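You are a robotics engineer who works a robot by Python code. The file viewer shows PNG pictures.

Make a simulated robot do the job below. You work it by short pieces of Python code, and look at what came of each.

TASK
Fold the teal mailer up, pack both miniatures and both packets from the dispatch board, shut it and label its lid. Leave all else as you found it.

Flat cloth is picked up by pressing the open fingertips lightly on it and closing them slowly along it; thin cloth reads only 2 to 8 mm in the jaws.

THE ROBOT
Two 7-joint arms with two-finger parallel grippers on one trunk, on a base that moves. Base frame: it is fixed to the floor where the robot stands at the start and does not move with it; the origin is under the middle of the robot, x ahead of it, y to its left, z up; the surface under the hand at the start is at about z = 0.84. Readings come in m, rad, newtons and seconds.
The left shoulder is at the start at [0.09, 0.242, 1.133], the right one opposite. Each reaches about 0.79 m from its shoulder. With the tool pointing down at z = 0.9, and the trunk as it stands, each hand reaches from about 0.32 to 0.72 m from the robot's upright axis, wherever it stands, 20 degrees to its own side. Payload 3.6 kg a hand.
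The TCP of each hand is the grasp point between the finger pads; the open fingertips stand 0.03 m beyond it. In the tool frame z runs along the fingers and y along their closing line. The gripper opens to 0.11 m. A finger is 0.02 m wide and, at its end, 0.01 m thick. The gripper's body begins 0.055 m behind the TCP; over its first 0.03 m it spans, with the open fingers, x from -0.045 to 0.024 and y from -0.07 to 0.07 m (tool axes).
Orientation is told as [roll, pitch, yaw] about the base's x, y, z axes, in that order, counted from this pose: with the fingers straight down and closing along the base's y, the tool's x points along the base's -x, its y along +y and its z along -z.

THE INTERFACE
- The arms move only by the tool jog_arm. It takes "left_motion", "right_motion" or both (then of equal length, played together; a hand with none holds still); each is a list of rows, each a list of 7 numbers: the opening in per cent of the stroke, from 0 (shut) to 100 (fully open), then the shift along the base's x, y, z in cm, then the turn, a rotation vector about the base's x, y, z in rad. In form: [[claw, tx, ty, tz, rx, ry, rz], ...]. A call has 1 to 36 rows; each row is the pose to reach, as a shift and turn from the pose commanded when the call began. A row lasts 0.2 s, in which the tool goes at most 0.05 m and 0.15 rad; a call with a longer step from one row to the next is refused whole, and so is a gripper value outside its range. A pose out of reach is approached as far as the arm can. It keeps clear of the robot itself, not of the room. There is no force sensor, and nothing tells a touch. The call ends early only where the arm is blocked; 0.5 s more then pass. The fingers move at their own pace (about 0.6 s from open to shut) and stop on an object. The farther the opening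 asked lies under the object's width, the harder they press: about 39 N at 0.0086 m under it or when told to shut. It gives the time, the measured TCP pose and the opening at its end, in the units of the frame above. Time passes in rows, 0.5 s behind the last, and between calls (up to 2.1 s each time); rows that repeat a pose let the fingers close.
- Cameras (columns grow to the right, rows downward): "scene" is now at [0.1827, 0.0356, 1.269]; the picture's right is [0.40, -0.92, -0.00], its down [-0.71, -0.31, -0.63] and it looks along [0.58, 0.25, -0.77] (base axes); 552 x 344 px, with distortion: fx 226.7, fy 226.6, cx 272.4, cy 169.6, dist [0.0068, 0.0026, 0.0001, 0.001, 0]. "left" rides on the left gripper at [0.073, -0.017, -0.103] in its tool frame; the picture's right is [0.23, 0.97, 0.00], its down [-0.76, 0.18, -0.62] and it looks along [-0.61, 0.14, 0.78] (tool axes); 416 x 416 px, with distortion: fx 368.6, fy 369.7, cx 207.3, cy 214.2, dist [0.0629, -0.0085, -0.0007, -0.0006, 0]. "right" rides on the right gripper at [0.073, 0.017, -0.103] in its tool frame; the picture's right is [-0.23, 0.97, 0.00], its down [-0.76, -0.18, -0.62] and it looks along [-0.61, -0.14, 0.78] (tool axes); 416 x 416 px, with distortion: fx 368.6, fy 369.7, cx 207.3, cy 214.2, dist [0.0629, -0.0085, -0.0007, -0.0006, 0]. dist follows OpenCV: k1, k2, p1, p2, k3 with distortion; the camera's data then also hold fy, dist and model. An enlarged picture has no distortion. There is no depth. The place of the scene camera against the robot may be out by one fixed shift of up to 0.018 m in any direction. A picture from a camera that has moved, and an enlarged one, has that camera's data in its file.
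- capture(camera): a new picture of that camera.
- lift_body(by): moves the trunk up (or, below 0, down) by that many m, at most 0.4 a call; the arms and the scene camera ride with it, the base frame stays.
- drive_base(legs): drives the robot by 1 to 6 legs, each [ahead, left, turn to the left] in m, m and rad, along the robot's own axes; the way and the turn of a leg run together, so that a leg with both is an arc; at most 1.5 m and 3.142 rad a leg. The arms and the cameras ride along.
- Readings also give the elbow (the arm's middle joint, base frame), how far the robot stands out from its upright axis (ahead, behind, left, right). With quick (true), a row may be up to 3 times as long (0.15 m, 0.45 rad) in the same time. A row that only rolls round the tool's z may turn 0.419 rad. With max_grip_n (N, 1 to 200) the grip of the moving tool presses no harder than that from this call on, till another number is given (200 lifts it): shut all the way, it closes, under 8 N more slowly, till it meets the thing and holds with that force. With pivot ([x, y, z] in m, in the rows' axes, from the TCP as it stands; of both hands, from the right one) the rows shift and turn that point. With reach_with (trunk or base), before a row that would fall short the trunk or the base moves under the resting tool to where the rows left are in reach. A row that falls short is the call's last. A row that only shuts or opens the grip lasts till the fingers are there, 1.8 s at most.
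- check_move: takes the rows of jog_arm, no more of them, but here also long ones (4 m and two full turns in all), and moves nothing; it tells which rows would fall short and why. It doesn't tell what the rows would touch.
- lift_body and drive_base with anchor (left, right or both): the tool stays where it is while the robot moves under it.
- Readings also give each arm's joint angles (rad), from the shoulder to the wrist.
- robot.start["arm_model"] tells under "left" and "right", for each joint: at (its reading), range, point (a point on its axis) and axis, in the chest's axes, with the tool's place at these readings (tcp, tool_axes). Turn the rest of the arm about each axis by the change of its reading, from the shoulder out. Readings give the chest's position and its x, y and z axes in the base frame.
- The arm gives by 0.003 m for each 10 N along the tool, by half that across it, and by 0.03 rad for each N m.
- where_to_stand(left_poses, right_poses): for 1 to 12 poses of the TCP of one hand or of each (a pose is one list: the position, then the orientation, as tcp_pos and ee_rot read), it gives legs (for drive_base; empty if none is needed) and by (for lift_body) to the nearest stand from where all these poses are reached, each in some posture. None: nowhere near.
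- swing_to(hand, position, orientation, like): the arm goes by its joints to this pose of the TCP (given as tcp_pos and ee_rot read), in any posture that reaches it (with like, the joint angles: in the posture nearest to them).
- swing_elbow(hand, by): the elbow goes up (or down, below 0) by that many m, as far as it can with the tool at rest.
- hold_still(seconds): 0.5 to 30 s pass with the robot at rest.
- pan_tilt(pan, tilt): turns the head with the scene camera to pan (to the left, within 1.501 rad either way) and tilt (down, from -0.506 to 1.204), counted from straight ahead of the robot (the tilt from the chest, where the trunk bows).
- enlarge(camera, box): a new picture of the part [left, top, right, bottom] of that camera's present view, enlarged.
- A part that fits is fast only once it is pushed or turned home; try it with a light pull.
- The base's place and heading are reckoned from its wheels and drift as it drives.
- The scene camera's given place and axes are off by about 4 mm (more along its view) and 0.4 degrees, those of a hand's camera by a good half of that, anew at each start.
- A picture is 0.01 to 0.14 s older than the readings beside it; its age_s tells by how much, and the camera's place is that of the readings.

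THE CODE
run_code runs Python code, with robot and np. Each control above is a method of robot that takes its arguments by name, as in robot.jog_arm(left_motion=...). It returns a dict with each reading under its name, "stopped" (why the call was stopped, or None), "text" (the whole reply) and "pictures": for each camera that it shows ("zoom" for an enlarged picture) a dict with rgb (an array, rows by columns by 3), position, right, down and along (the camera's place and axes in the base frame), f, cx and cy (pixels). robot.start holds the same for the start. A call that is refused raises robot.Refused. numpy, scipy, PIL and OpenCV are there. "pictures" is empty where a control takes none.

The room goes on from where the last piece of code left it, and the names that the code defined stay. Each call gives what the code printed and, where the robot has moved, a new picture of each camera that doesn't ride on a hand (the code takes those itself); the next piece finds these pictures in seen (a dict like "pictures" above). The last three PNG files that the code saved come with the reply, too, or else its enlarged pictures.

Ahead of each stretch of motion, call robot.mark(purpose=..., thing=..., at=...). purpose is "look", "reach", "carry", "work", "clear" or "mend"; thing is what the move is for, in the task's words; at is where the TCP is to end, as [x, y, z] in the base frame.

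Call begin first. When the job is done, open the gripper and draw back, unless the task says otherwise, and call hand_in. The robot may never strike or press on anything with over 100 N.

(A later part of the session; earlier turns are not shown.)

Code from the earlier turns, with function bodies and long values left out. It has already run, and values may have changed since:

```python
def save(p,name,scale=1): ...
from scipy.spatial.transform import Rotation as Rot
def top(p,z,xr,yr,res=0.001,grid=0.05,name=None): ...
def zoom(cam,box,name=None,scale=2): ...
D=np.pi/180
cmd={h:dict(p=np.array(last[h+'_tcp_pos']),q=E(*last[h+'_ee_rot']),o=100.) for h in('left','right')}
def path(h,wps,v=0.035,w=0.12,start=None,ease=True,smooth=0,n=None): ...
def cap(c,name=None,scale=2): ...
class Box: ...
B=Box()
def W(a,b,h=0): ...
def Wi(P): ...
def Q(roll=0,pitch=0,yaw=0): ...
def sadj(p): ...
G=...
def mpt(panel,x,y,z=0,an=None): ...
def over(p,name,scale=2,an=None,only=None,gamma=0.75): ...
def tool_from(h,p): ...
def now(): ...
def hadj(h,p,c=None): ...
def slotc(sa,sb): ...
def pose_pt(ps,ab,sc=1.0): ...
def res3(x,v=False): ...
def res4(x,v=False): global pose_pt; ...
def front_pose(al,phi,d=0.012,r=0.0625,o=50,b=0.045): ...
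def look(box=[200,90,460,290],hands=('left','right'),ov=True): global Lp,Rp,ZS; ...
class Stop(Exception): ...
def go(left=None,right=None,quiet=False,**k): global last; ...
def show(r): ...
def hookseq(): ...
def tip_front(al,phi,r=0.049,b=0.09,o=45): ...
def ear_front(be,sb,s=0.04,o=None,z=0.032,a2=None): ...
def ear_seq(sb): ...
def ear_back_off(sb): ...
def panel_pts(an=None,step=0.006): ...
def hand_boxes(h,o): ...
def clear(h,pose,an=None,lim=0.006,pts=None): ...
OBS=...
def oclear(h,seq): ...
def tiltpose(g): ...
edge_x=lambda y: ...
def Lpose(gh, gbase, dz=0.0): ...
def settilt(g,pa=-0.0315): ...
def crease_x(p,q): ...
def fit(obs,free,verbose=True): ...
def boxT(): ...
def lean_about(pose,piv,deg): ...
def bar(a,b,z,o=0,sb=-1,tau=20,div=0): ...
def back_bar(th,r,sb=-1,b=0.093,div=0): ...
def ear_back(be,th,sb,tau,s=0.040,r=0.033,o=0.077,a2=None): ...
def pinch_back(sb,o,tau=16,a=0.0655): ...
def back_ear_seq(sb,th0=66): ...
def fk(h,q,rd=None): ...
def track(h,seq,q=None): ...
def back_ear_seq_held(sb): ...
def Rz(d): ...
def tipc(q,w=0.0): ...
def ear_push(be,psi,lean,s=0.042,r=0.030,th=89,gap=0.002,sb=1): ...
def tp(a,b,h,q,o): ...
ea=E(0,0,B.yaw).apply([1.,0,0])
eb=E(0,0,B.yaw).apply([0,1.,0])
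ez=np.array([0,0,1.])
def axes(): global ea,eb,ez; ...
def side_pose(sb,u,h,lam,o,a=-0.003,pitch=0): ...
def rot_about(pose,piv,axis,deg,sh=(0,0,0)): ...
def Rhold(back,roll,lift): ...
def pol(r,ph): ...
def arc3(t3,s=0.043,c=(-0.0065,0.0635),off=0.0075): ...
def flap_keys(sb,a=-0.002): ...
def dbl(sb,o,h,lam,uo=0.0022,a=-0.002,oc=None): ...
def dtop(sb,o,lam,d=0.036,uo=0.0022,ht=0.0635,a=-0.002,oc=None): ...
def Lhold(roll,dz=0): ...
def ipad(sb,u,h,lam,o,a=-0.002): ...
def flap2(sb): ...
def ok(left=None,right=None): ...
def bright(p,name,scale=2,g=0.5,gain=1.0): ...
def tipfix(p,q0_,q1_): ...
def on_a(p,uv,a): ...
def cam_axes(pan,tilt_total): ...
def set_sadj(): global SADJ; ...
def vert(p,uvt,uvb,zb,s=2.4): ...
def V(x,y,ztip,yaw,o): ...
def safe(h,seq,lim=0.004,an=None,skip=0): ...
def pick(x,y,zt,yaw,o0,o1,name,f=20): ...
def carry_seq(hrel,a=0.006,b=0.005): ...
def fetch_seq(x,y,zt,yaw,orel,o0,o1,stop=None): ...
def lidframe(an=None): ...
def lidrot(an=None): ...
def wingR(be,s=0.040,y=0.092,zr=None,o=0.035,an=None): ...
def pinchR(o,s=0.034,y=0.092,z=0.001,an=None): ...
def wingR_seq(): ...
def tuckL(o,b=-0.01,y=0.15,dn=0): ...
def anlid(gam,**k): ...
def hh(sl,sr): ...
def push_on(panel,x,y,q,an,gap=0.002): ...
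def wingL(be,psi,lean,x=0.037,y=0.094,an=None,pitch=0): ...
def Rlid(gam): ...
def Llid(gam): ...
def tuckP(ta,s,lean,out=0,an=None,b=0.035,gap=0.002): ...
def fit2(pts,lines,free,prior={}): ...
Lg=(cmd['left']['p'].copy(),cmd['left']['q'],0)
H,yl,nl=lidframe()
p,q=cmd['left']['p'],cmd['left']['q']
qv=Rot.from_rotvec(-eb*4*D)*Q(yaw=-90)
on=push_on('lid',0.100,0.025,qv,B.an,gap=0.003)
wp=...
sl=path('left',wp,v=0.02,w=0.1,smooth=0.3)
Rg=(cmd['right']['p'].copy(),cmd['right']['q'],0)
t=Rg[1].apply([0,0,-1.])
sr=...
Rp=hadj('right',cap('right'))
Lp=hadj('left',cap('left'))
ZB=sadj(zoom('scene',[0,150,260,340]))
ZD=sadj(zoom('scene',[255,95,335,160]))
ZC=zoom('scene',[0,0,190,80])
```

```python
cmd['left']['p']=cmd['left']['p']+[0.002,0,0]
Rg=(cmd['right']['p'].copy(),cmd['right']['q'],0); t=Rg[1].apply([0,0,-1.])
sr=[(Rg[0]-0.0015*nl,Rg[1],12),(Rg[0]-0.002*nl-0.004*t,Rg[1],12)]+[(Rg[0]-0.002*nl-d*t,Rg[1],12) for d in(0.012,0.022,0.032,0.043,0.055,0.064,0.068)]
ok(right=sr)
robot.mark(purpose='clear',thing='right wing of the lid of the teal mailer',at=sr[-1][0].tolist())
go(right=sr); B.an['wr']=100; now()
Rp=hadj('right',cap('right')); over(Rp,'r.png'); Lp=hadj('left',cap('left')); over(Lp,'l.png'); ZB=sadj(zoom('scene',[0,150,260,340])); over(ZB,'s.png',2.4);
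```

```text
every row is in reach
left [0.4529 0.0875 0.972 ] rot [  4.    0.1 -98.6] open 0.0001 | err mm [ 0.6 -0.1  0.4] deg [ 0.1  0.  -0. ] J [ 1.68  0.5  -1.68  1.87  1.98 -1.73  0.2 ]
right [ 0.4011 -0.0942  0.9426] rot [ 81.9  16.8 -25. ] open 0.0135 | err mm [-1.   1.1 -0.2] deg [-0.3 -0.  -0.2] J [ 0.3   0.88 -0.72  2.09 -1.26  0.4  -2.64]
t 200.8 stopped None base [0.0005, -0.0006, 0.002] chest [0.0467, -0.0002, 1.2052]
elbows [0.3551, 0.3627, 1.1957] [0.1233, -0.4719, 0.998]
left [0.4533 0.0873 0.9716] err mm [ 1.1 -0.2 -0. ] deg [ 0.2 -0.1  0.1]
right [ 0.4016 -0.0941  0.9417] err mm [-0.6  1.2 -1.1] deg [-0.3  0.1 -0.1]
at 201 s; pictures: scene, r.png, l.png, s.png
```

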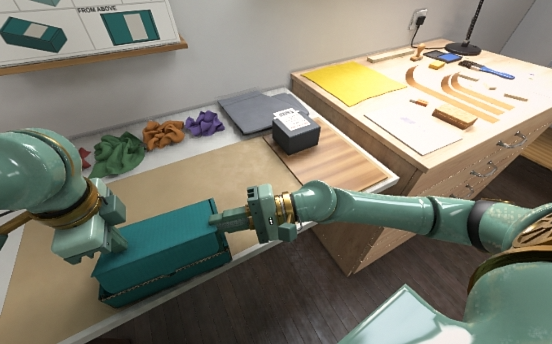

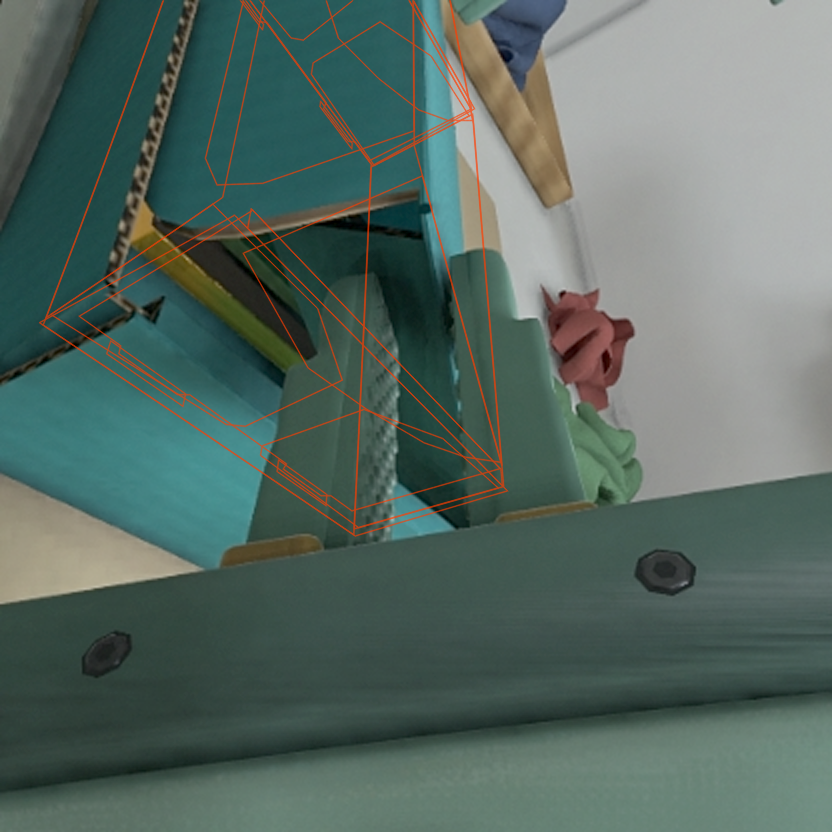

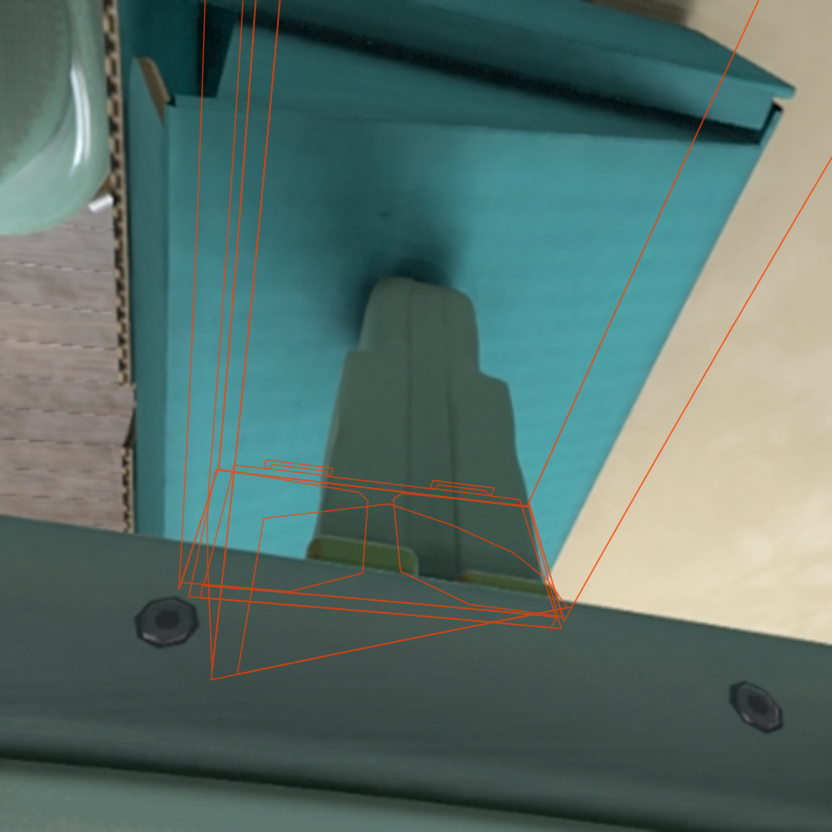

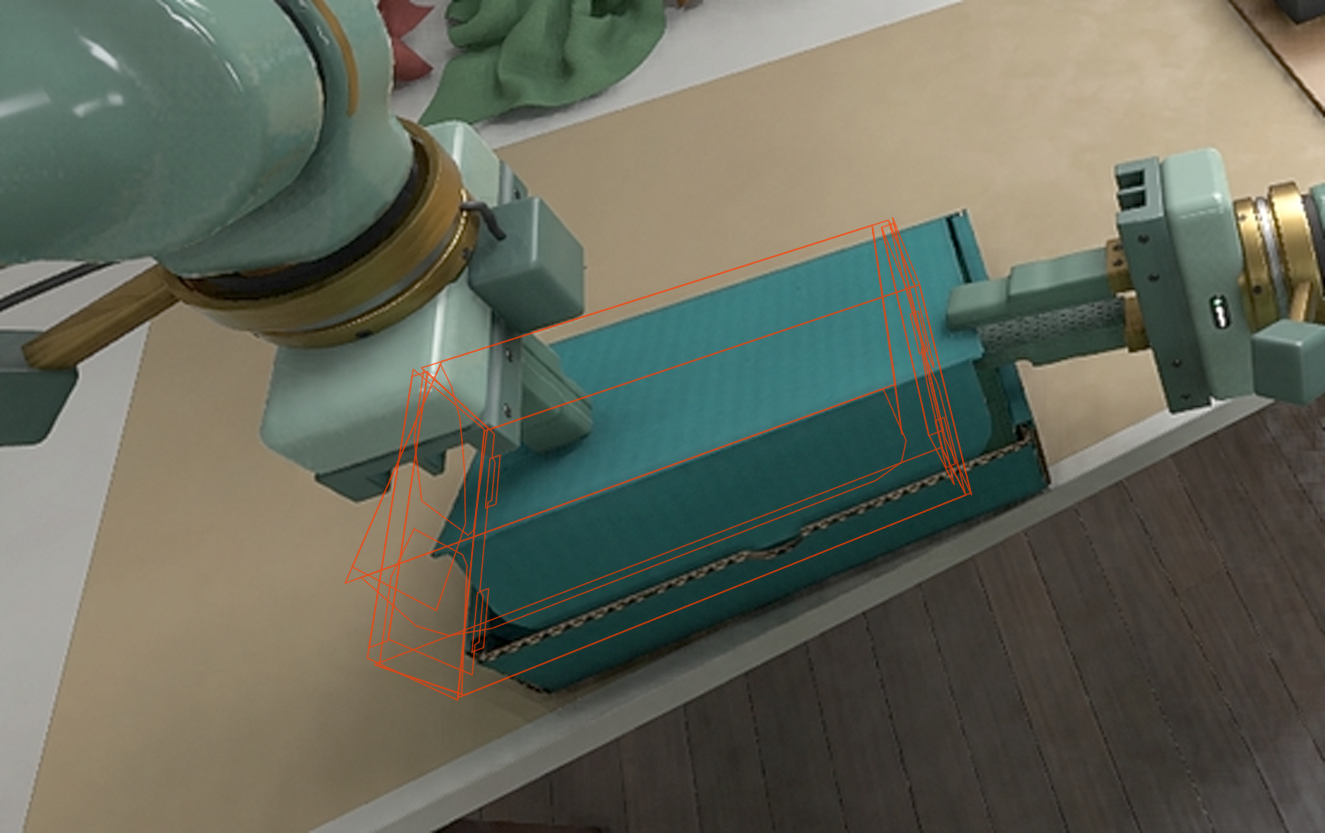

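```python
B.c=B.c+np.array([-0.02,-0.04]); B.an.update(lid=72,tuck=97)
pts=[(ZB,2.4,'lid',(0.1285,-0.1017,-0.002),(983,357)),(ZB,2.4,'lid',(0.1285,0.1017,-0.002),(430,552)),(ZB,2.4,'lid',(0,-0.1017,-0.002),(948,219)),(ZB,2.4,'f',(0.0625,0.1103),(1028,436)),(ZB,2.4,'f',(0,0.1103,-0.002),(1048,484)),(ZB,2.4,'f',(0.0625,-0.1103),(480,660)),(ZB,2.4,'f',(0,-0.1103,-0.002),(550,692)),
 (Rp,2,'tuck',(0.001,-0.0965),(417,201)),(Rp,2,'f',(0.0625,0.1103),(116,290)),(Rp,2,'sr',(0.0065,-0.063,-0.002),(164,298)),
 (Lp,2,'lid',(0.1285,0.1017,-0.002),(172,96)),(Lp,2,'lid',(0,0.1017,-0.002),(760,142)),(Lp,2,'ol',(0.063,-0.067,-0.002),(795,92))]
lines=[(Lp,2,'f',(0.0625,-0.1),(0.0625,0.1),[(118,0),(134,520)]),(Lp,2,'lid',(0,-0.1,-0.002),(0,0.1,-0.002),[(555,570)]),(Lp,2,'lid',(0.1285,-0.1,-0.002),(0.1285,0.1,-0.002),[(164,520)]),(Rp,2,'f',(0.0625,-0.1),(0.0625,0.1),[(194,0)]),(Rp,2,'tuck',(0,-0.0965),(0.037,-0.0965),[(250,228)])]
fit2(pts,lines,['x','y','yaw','f','b','lid','tuck','tilt','roll','dz'],dict(f=(86,1),b=(88,1),tilt=(0,0.3),roll=(0,0.3),dz=(0,0.5)))
print('tuck tip',np.round(Wi(mpt('tuck',0.0555,0,-0.002)),4),'wall',np.round(Wi(mpt('f',0.0625,0)),4))
H,yl,nl=lidframe()
pa,qa=tool_from('right',cap('right')); tip=pa+0.03*qa.apply([0,0,-1.]); print('R tip y,b,z in lid',(tip-H)@yl,(tip-H)@eb,(tip-H)@nl,Wi(tip),clear('right',(pa,qa,12.3),{**B.an,'wr':130},lim=0.02))
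pa,qa=tool_from('left',cap('left')); tip=pa+0.03*qa.apply([0,0,-1.]); print('L tip',(tip-H)@yl,(tip-H)@eb,(tip-H)@nl,clear('left',(pa,qa,0),lim=0.02))
for s in(1,-1): P=W(-0.068,s*0.115); print(P,P[0]-edge_x(P[1]))
ZR=hadj('right',zoom('right',[130,80,290,280])); bright(ZR,'r.png',2,0.6,1.2); over(Lp,'l.png'); over(ZB,'s.png',2.4);
```

```text
{'x': 0.4529, 'y': 0.0221, 'yaw': -0.1431, 'f': 86.005, 'b': 89.5521, 'lid': 67.9089, 'tuck': 95.6312, 'tilt': -0.0722, 'roll': 0.4385, 'dz': -1.008} res [2.5, 1.0, 5.9, 2.8, 0.9, 1.5, 3.6, 3.2, 1.8, 4.9, 2.5, 0.7, 5.1, 2.5, 0.0, -3.9, 0.6, 0.9, 1.6, -0.9, 0.7, 2.8, 4.2, 1.7, 2.7, -5.6, -1.4, -1.2, 2.6, -1.4, 3.7, 0.1, 0.0, 1.6, -0.2, 1.5, -2.0]
tuck tip [-0.0706 -0.0004  0.0576] wall [-0.0707 -0.0005  0.0617]
R tip y,b,z in lid 0.09988144566718282 -0.09308645445635713 0.004279634379805119 [-0.0269 -0.0936  0.0944] {'f+:lid': 1, 'f+:tuck': 17, 'f+:wr': 3, 'f-:lid': 11, 'f-:tuck': 17, 'f-:wr': 1, 'f-:or': 17, 'f-:sr': 15, 'f-:ir': 15, 'F+:lid': 11, 'F+:wr': 11, 'F-:fr': 18, 'F-:lid': 17, 'F-:wr': 15, 'F-:or': 14, 'F-:sr': 13, 'F-:ir': 19}
L tip 0.08241533234298645 0.0652069073695529 -0.006092991135216982 {'f+:lid': 6, 'f-:lid': 1}
[0.402  0.1456 0.8432] 0.01840438525879262
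[ 0.3692 -0.082   0.8432] -0.00027448318333739286
at 201 s; pictures: r.png, l.png, s.png
```

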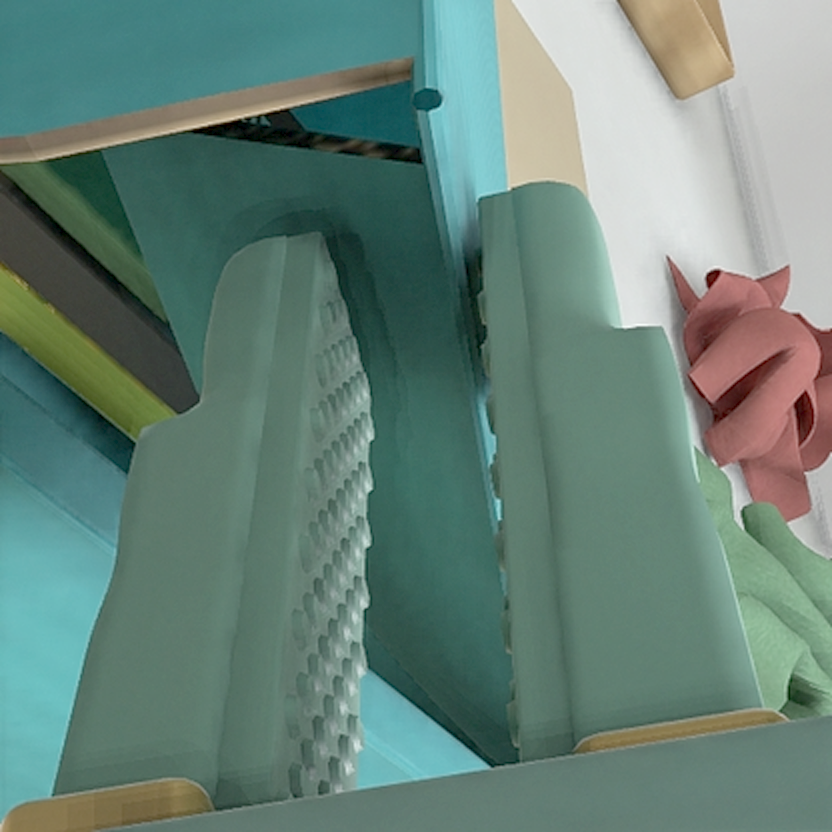

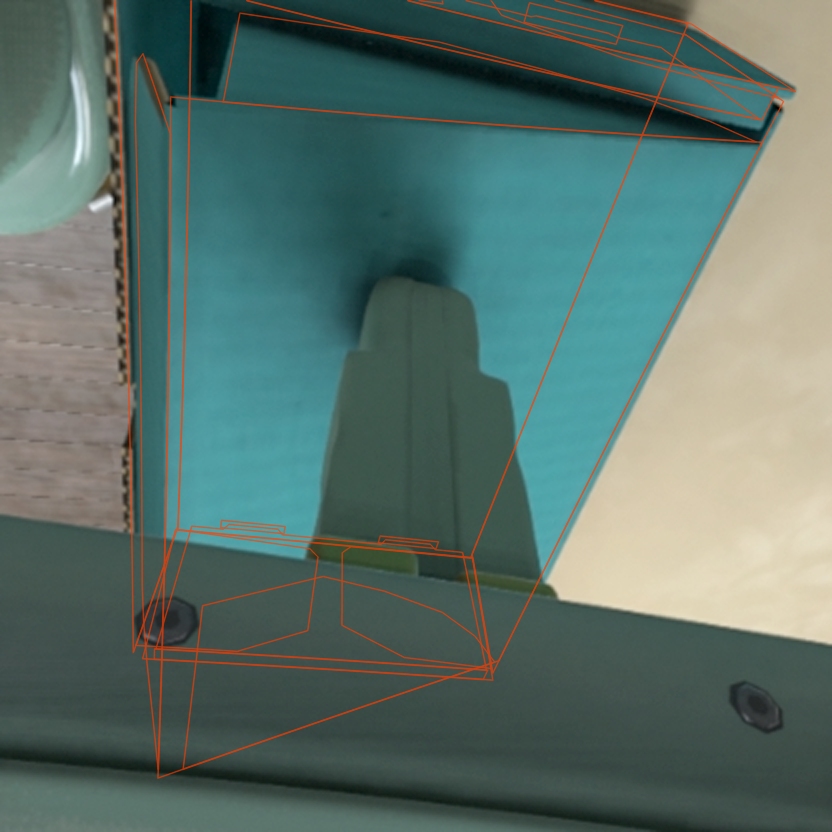

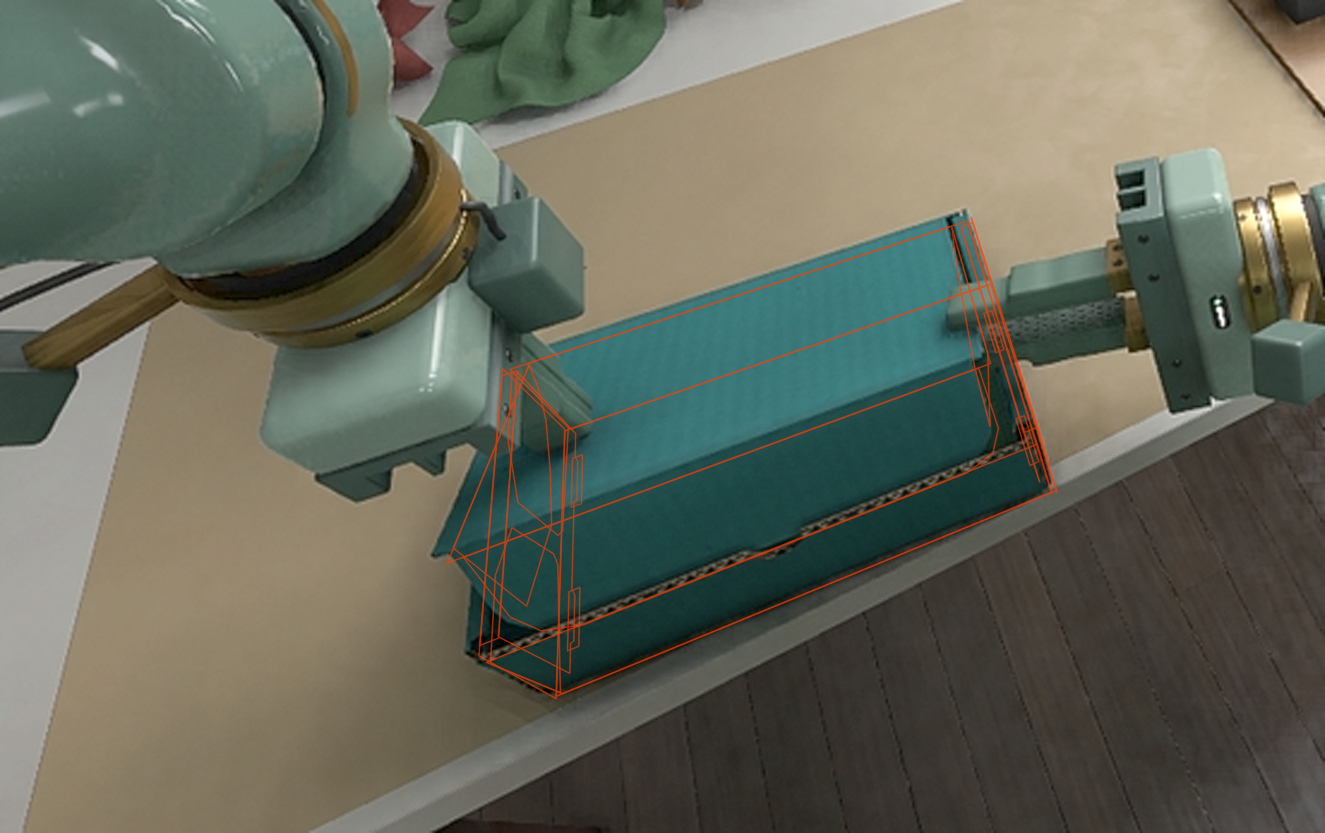

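```python
B.an.update(tilt=0,roll=0,dz=0); H,yl,nl=lidframe()
Lg=(cmd['left']['p'].copy(),cmd['left']['q'],0); Rg=(cmd['right']['p'].copy(),cmd['right']['q'],12)
def dn(P,d): 
    r_=rot_about(P,H,eb,-d); return (r_[0],P[1],P[2])
R4=dn(Rg,4); up=-nl
sr=[dn(Rg,1.5),dn(Rg,3.3),R4,(R4[0]+0.0035*up,R4[1],19)]+[(R4[0]+0.0035*up-d*eb,R4[1],19) for d in(0.005,0.012,0.022,0.034,0.042)]
Lt=(Lg[0]+0.03*Lg[1].apply([0,0,-1.]),Lg[1],0)
def Ldn(d):
    P=dn(Lt,d); return (P[0]-0.03*Lg[1].apply([0,0,-1.]),Lg[1],0)
sl=[Ldn(1.5),Ldn(3.3),Ldn(4.3)]
ok(left=sl+[sl[-1]]*6,right=sr)
robot.mark(purpose='mend',thing='lid of the teal mailer (free the right fingers from its wing)',at=sr[-1][0].tolist())
go(left=sl,right=sr); B.an.update(lid=72.2,wr=105); now()
Rp=hadj('right',cap('right')); over(Rp,'r.png'); Lp=hadj('left',cap('left')); over(Lp,'l.png'); ZB=sadj(zoom('scene',[0,150,260,340])); over(ZB,'s.png',2.4);
```

```text
every row is in reach
left [0.448  0.0874 0.9662] rot [  4.    0.2 -98.6] open 0.0001 | err mm [-1.8 -0.5  0.3] deg [ 0.2  0.  -0. ] J [ 1.67  0.5  -1.69  1.88  1.96 -1.73  0.21]
right [ 0.3935 -0.1364  0.9394] rot [ 82.   17.1 -25. ] open 0.0209 | err mm [-1.6  0.3  0.5] deg [-0.   0.2 -0.3] J [ 0.13  0.93 -0.53  2.08 -1.12  0.54 -2.86]
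t 203.2 stopped None base [0.0005, -0.0006, 0.002] chest [0.0467, -0.0001, 1.2051]
elbows [0.3542, 0.3665, 1.1906] [0.0925, -0.4839, 1.0042]
left [0.448  0.0856 0.9666] err mm [-1.8 -2.3  0.7] deg [ 0.3 -0.1  0.1]
right [ 0.3944 -0.1351  0.9381] err mm [-0.7  1.6 -0.8] deg [-0.1  0.2 -0.1]
at 203 s; pictures: scene, r.png, l.png, s.png
```

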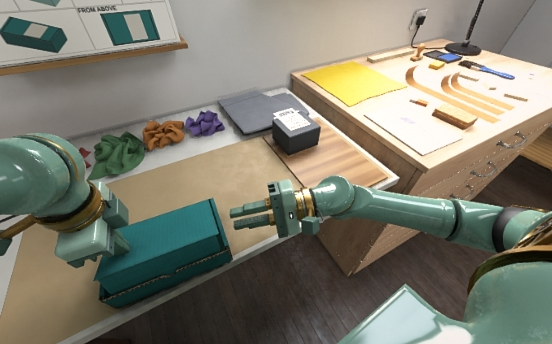

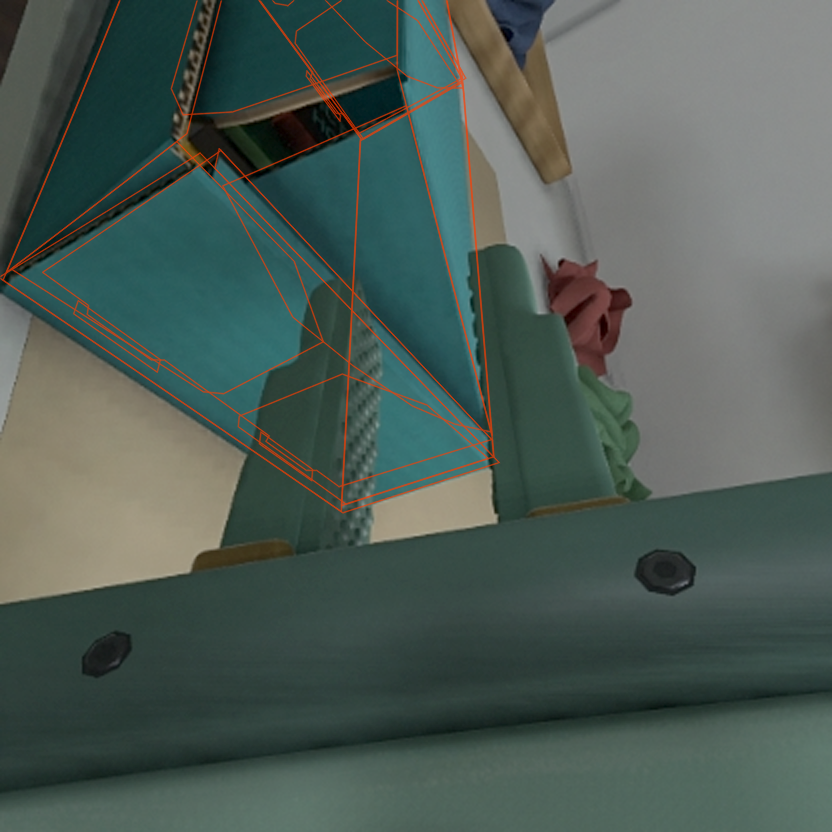

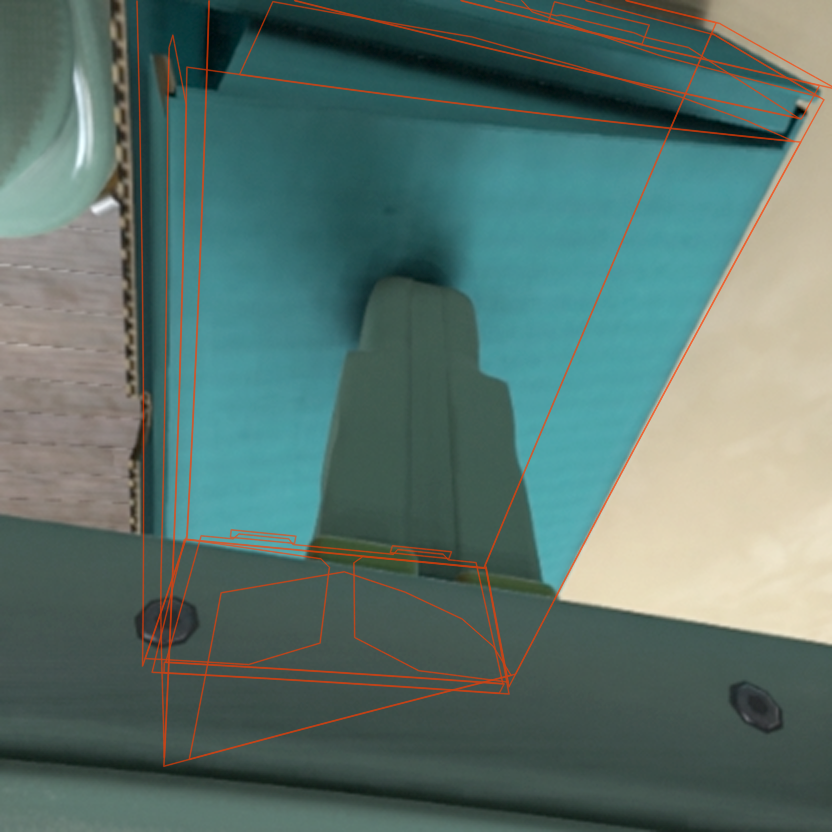

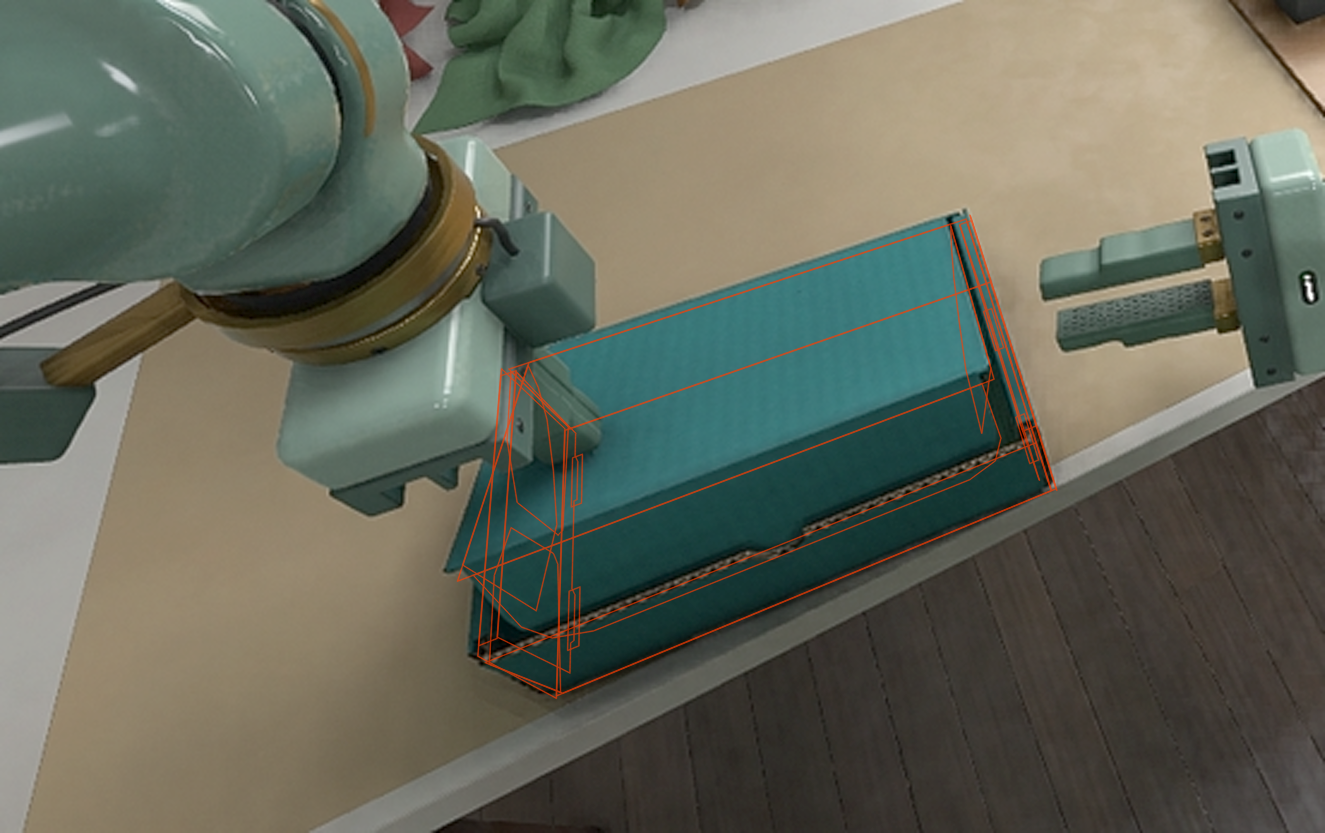

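```python
print(B.c,B.yaw,B.an)
ZB=sadj(zoom('scene',[0,150,260,340]))
```

```text
[0.4529 0.0221] -0.14306659326651677 {'f': np.float64(86.00497595292968), 'fl': 89, 'fr': 90, 'b': np.float64(89.55212947112099), 'lid': 72.2, 'wr': 105, 'tilt': 0, 'roll': 0, 'br': 90, 'bl': 89, 'dz': 0, 'ol': 90, 'sl': 90, 'il': 90, 'or': 90, 'sr': 90, 'ir': 90, 'wl': 90, 'tuck': np.float64(95.63116624112776)}
at 203 s; pictures: 595_zoom.png
```

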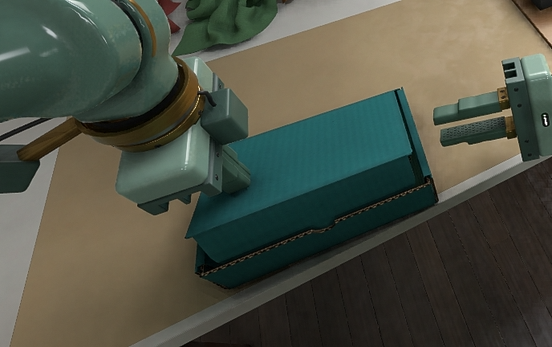

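```python
print(cmd)
print(OBS)
now()
over(ZB,'s.png',2)
Lp=hadj('left',cap('left')); over(Lp,'l.png'); Rp=hadj('right',cap('right')); over(Rp,'r.png')
```

```text
(h, wps, v=0.035, w=0.12, start=None, ease=True, smooth=0, n=None)
{'left': {'p': array([0.4498, 0.0879, 0.9659]), 'q': Rotation.from_matrix(array([[-0.1494,  0.9864, -0.069 ],
                            [-0.9888, -0.1491,  0.0104],
                            [ 0.    ,  0.0698,  0.9976]])), 'o': 0}, 'right': {'p': array([ 0.3951, -0.1367,  0.9389]), 'q': Rotation.from_matrix(array([[ 0.869 ,  0.3193, -0.3779],
                            [-0.3997,  0.0029, -0.9167],
                            [-0.2916,  0.9476,  0.1301]])), 'o': 19}}
{'dispenser': ((0.578, -0.5, 0.84), (0.73, -0.366, 0.925)), 'stand': ((0.26, 0.36, 0.84), (0.335, 0.47, 0.955)), 'tray': ((0.58, 0.44, 0.84), (1.05, 0.85, 0.885))}
left [0.448  0.0856 0.9666] err mm [-1.8 -2.3  0.7] deg [ 0.3 -0.1  0.1]
right [ 0.3944 -0.1351  0.9381] err mm [-0.7  1.6 -0.8] deg [-0.1  0.2 -0.1]
at 203 s; pictures: s.png, l.png, r.png
```

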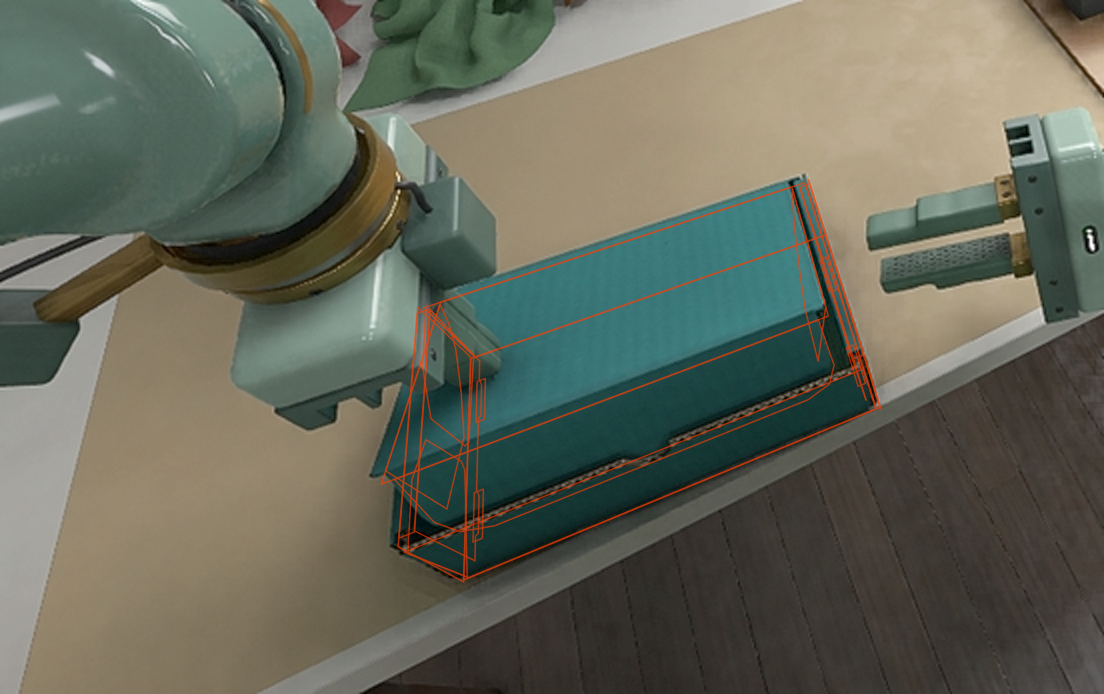

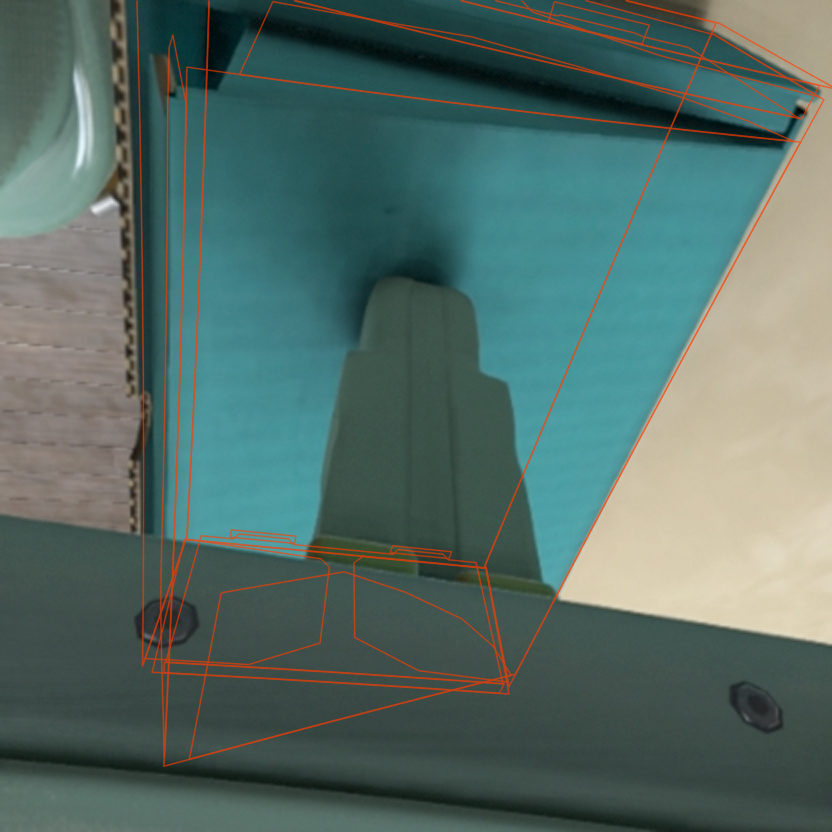

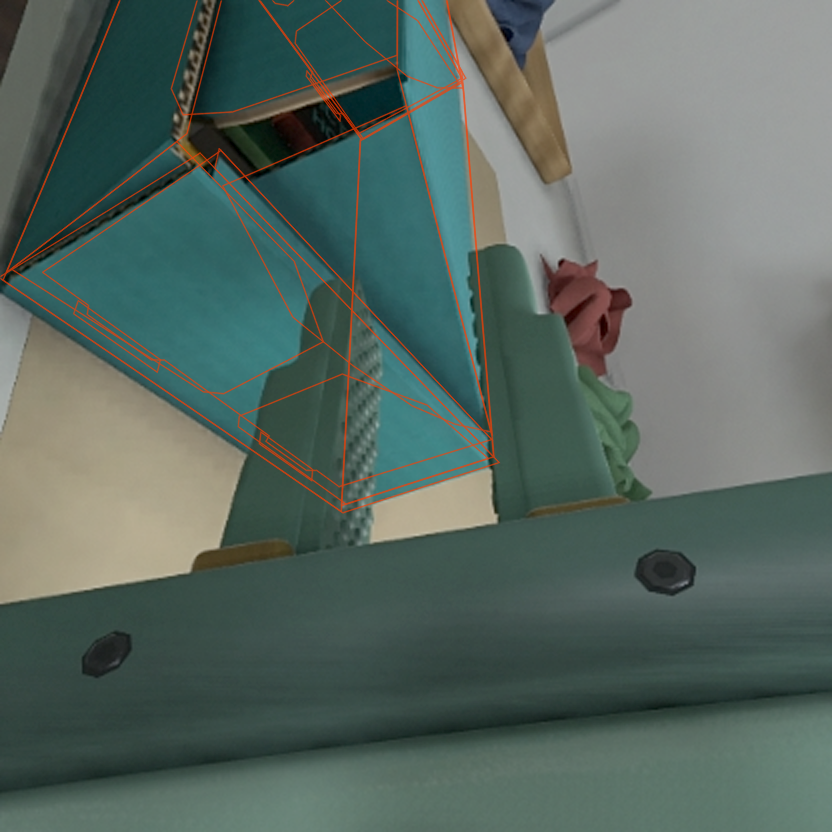

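```python
ea,eb,ez=axes() if axes() is not None else (ea,eb,ez)
H,yl,nl=lidframe(); print(H,Wi(H),yl,nl)
pL,qL=tool_from('left',cap('left'))
tipL=pL+0.03*qL.apply([0,0,-1.]); C=tipL+tipc(qL)
print(np.round([Wi(c) for c in C],4))
print(Lt, Wi(Lt[0]))
print(G)
```

```text
[0.5191 0.0126 0.9051] [0.0669 0.     0.0619] [-0.94    0.1354  0.3131] [-0.3099  0.0446 -0.9497]
[[-0.0219  0.0524  0.0927]
 [-0.0019  0.0523  0.0941]
 [-0.0218  0.0724  0.0928]
 [-0.0018  0.0723  0.0942]]
(array([0.4543, 0.0872, 0.9417]), Rotation.from_matrix(array([[-0.1494,  0.9864, -0.069 ],
                            [-0.9888, -0.1491,  0.0104],
                            [ 0.    ,  0.0698,  0.9976]])), 0) [-0.0079  0.0647  0.0985]
{'A': 0.066, 'Bs': 0.1128, 'Bw': 0.1103, 'H': 0.0625, 'Hb': 0.0615, 'Ho': 0.063, 'St': 0.0065, 'Hi': 0.06, 'E': 0.061, 'LL': 0.1285, 'LB': 0.1017, 'Wg': 0.0525, 'Tk': 0.0555}
at 203 s; pictures: none, as the robot has not moved
```

```python
Cc=(C[0]+C[2])/2; off=cmd['left']['p']-Cc; qc=cmd['left']['q']
def Lsh(d):
    c=rot_about((Cc,qc,0),H,eb,-d)[0]; return (c+off,qc,0)
print([np.round(Wi(Lsh(d)[0]-off),4) for d in(0,6,12,18.2,20)])
sl=path('left',[Lsh(d) for d in(3,6,9,13)],v=0.006)
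ok(left=sl)
robot.mark(purpose='work',thing='teal mailer lid',at=list(map(float,Lsh(18.5)[0])))
go(left=sl); now()
B.an['lid']=72.2+13
ZB=sadj(zoom('scene',[0,150,260,340])); over(ZB,'s.png',2)
Lp=hadj('left',cap('left')); over(Lp,'l.png'); Rp=hadj('right',cap('right')); over(Rp,'r.png')
```

```text
[array([-0.0218,  0.0624,  0.0928]), array([-0.0246,  0.0624,  0.0833]), array([-0.0263,  0.0624,  0.0737]), array([-0.027 ,  0.0624,  0.0635]), array([-0.027 ,  0.0624,  0.0606])]
every row is in reach
left [0.4432 0.0876 0.9472] rot [  4.    0.  -98.6] open 0.0001 | err mm [-1.9 -1.   2. ] deg [ 0.  0. -0.] J [ 1.62  0.5  -1.7   1.89  1.9  -1.7   0.21]
right [ 0.3936 -0.1369  0.9393] rot [ 82.   17.1 -25. ] open 0.0209 | err mm [-1.5 -0.2  0.4] deg [-0.   0.2 -0.3] J [ 0.13  0.93 -0.53  2.08 -1.12  0.54 -2.86]
t 204.5 stopped None base [0.0005, -0.0006, 0.002] chest [0.0467, -0.0003, 1.2052]
elbows [0.3553, 0.3681, 1.1768] [0.0925, -0.4839, 1.0042]
left [0.4451 0.087  0.9456] err mm [-0.  -1.6  0.4] deg [ 0.2 -0.1  0.1]
right [ 0.3945 -0.1356  0.9381] err mm [-0.6  1.1 -0.9] deg [-0.   0.2 -0.1]
at 205 s; pictures: scene, s.png, l.png, r.png
```

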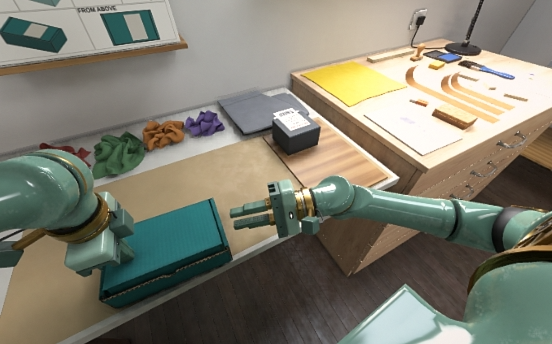

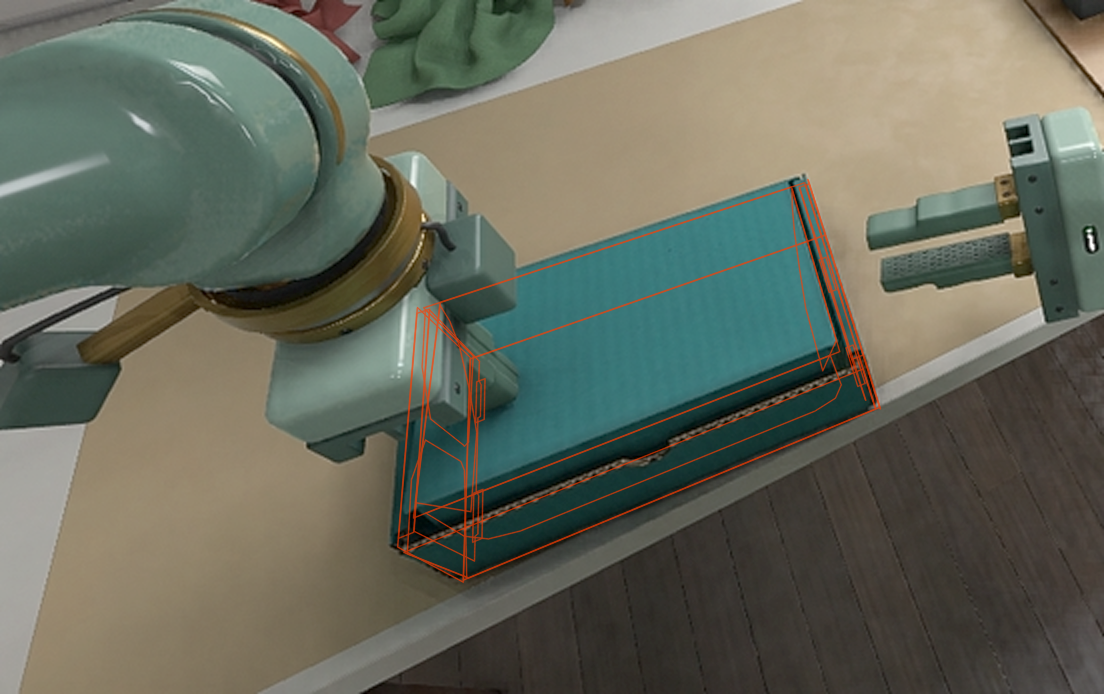

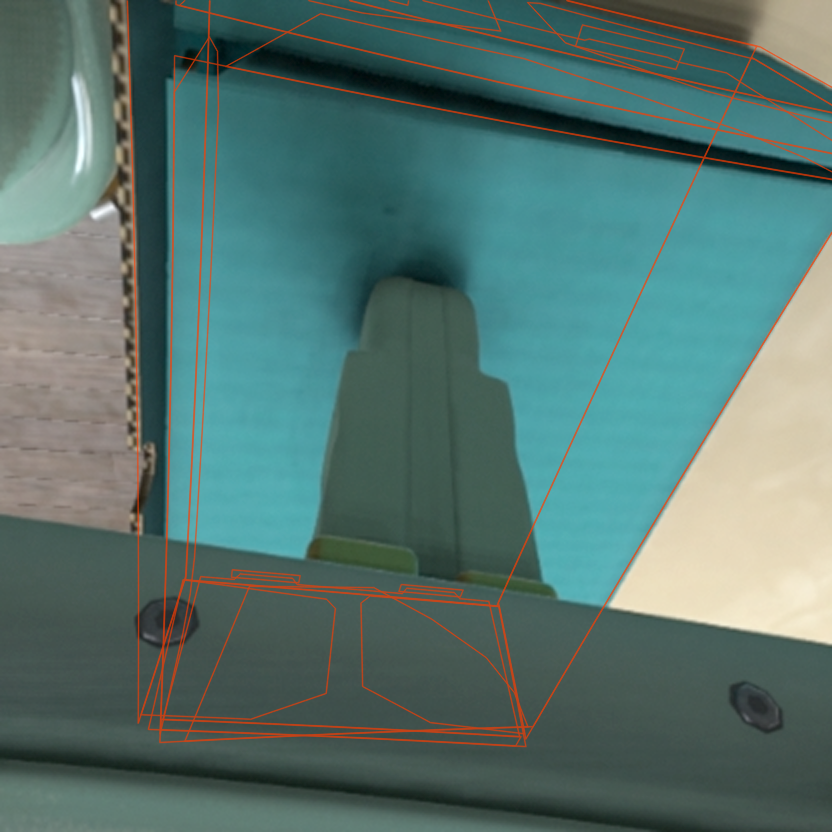

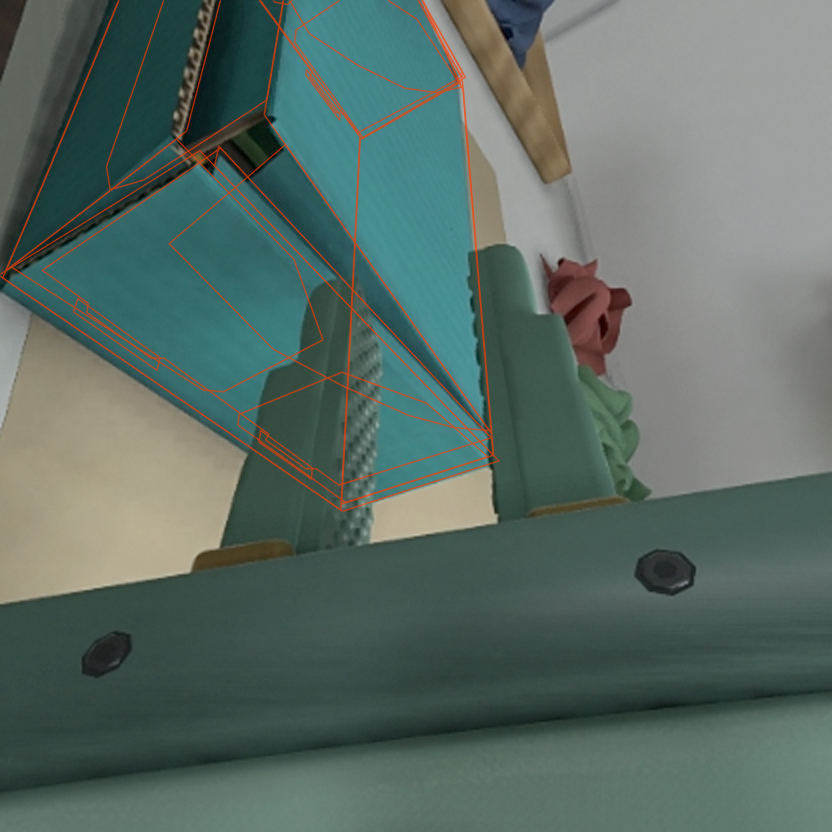

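```python
sl=path('left',[Lsh(d) for d in(16,19.8)],v=0.005)
ok(left=sl)
go(left=sl); now()
B.an['lid']=90.45
ZB=sadj(zoom('scene',[0,150,260,340])); over(ZB,'s.png',2)
Lp=hadj('left',cap('left')); over(Lp,'l.png'); Rp=hadj('right',cap('right')); over(Rp,'r.png')
```

```text
every row is in reach
left [0.4436 0.0878 0.9339] rot [  3.9   0.1 -98.5] open 0.0001 | err mm [-1.  -0.9 -0.2] deg [0.1 0.1 0. ] J [ 1.6   0.5  -1.71  1.88  1.87 -1.68  0.2 ]
right [ 0.3937 -0.1367  0.9393] rot [ 82.   17.1 -25. ] open 0.0209 | err mm [-1.4  0.   0.4] deg [-0.   0.2 -0.3] J [ 0.13  0.93 -0.53  2.08 -1.12  0.54 -2.86]
t 205.6 stopped None base [0.0005, -0.0006, 0.002] chest [0.0467, -0.0001, 1.2051]
elbows [0.3535, 0.3669, 1.1699] [0.0925, -0.4839, 1.0042]
left [0.4445 0.0871 0.9338] err mm [-0.1 -1.5 -0.2] deg [0.2 0.1 0.2]
right [ 0.3946 -0.1353  0.9381] err mm [-0.5  1.4 -0.9] deg [-0.1  0.2 -0.1]
at 206 s; pictures: scene, s.png, l.png, r.png
```

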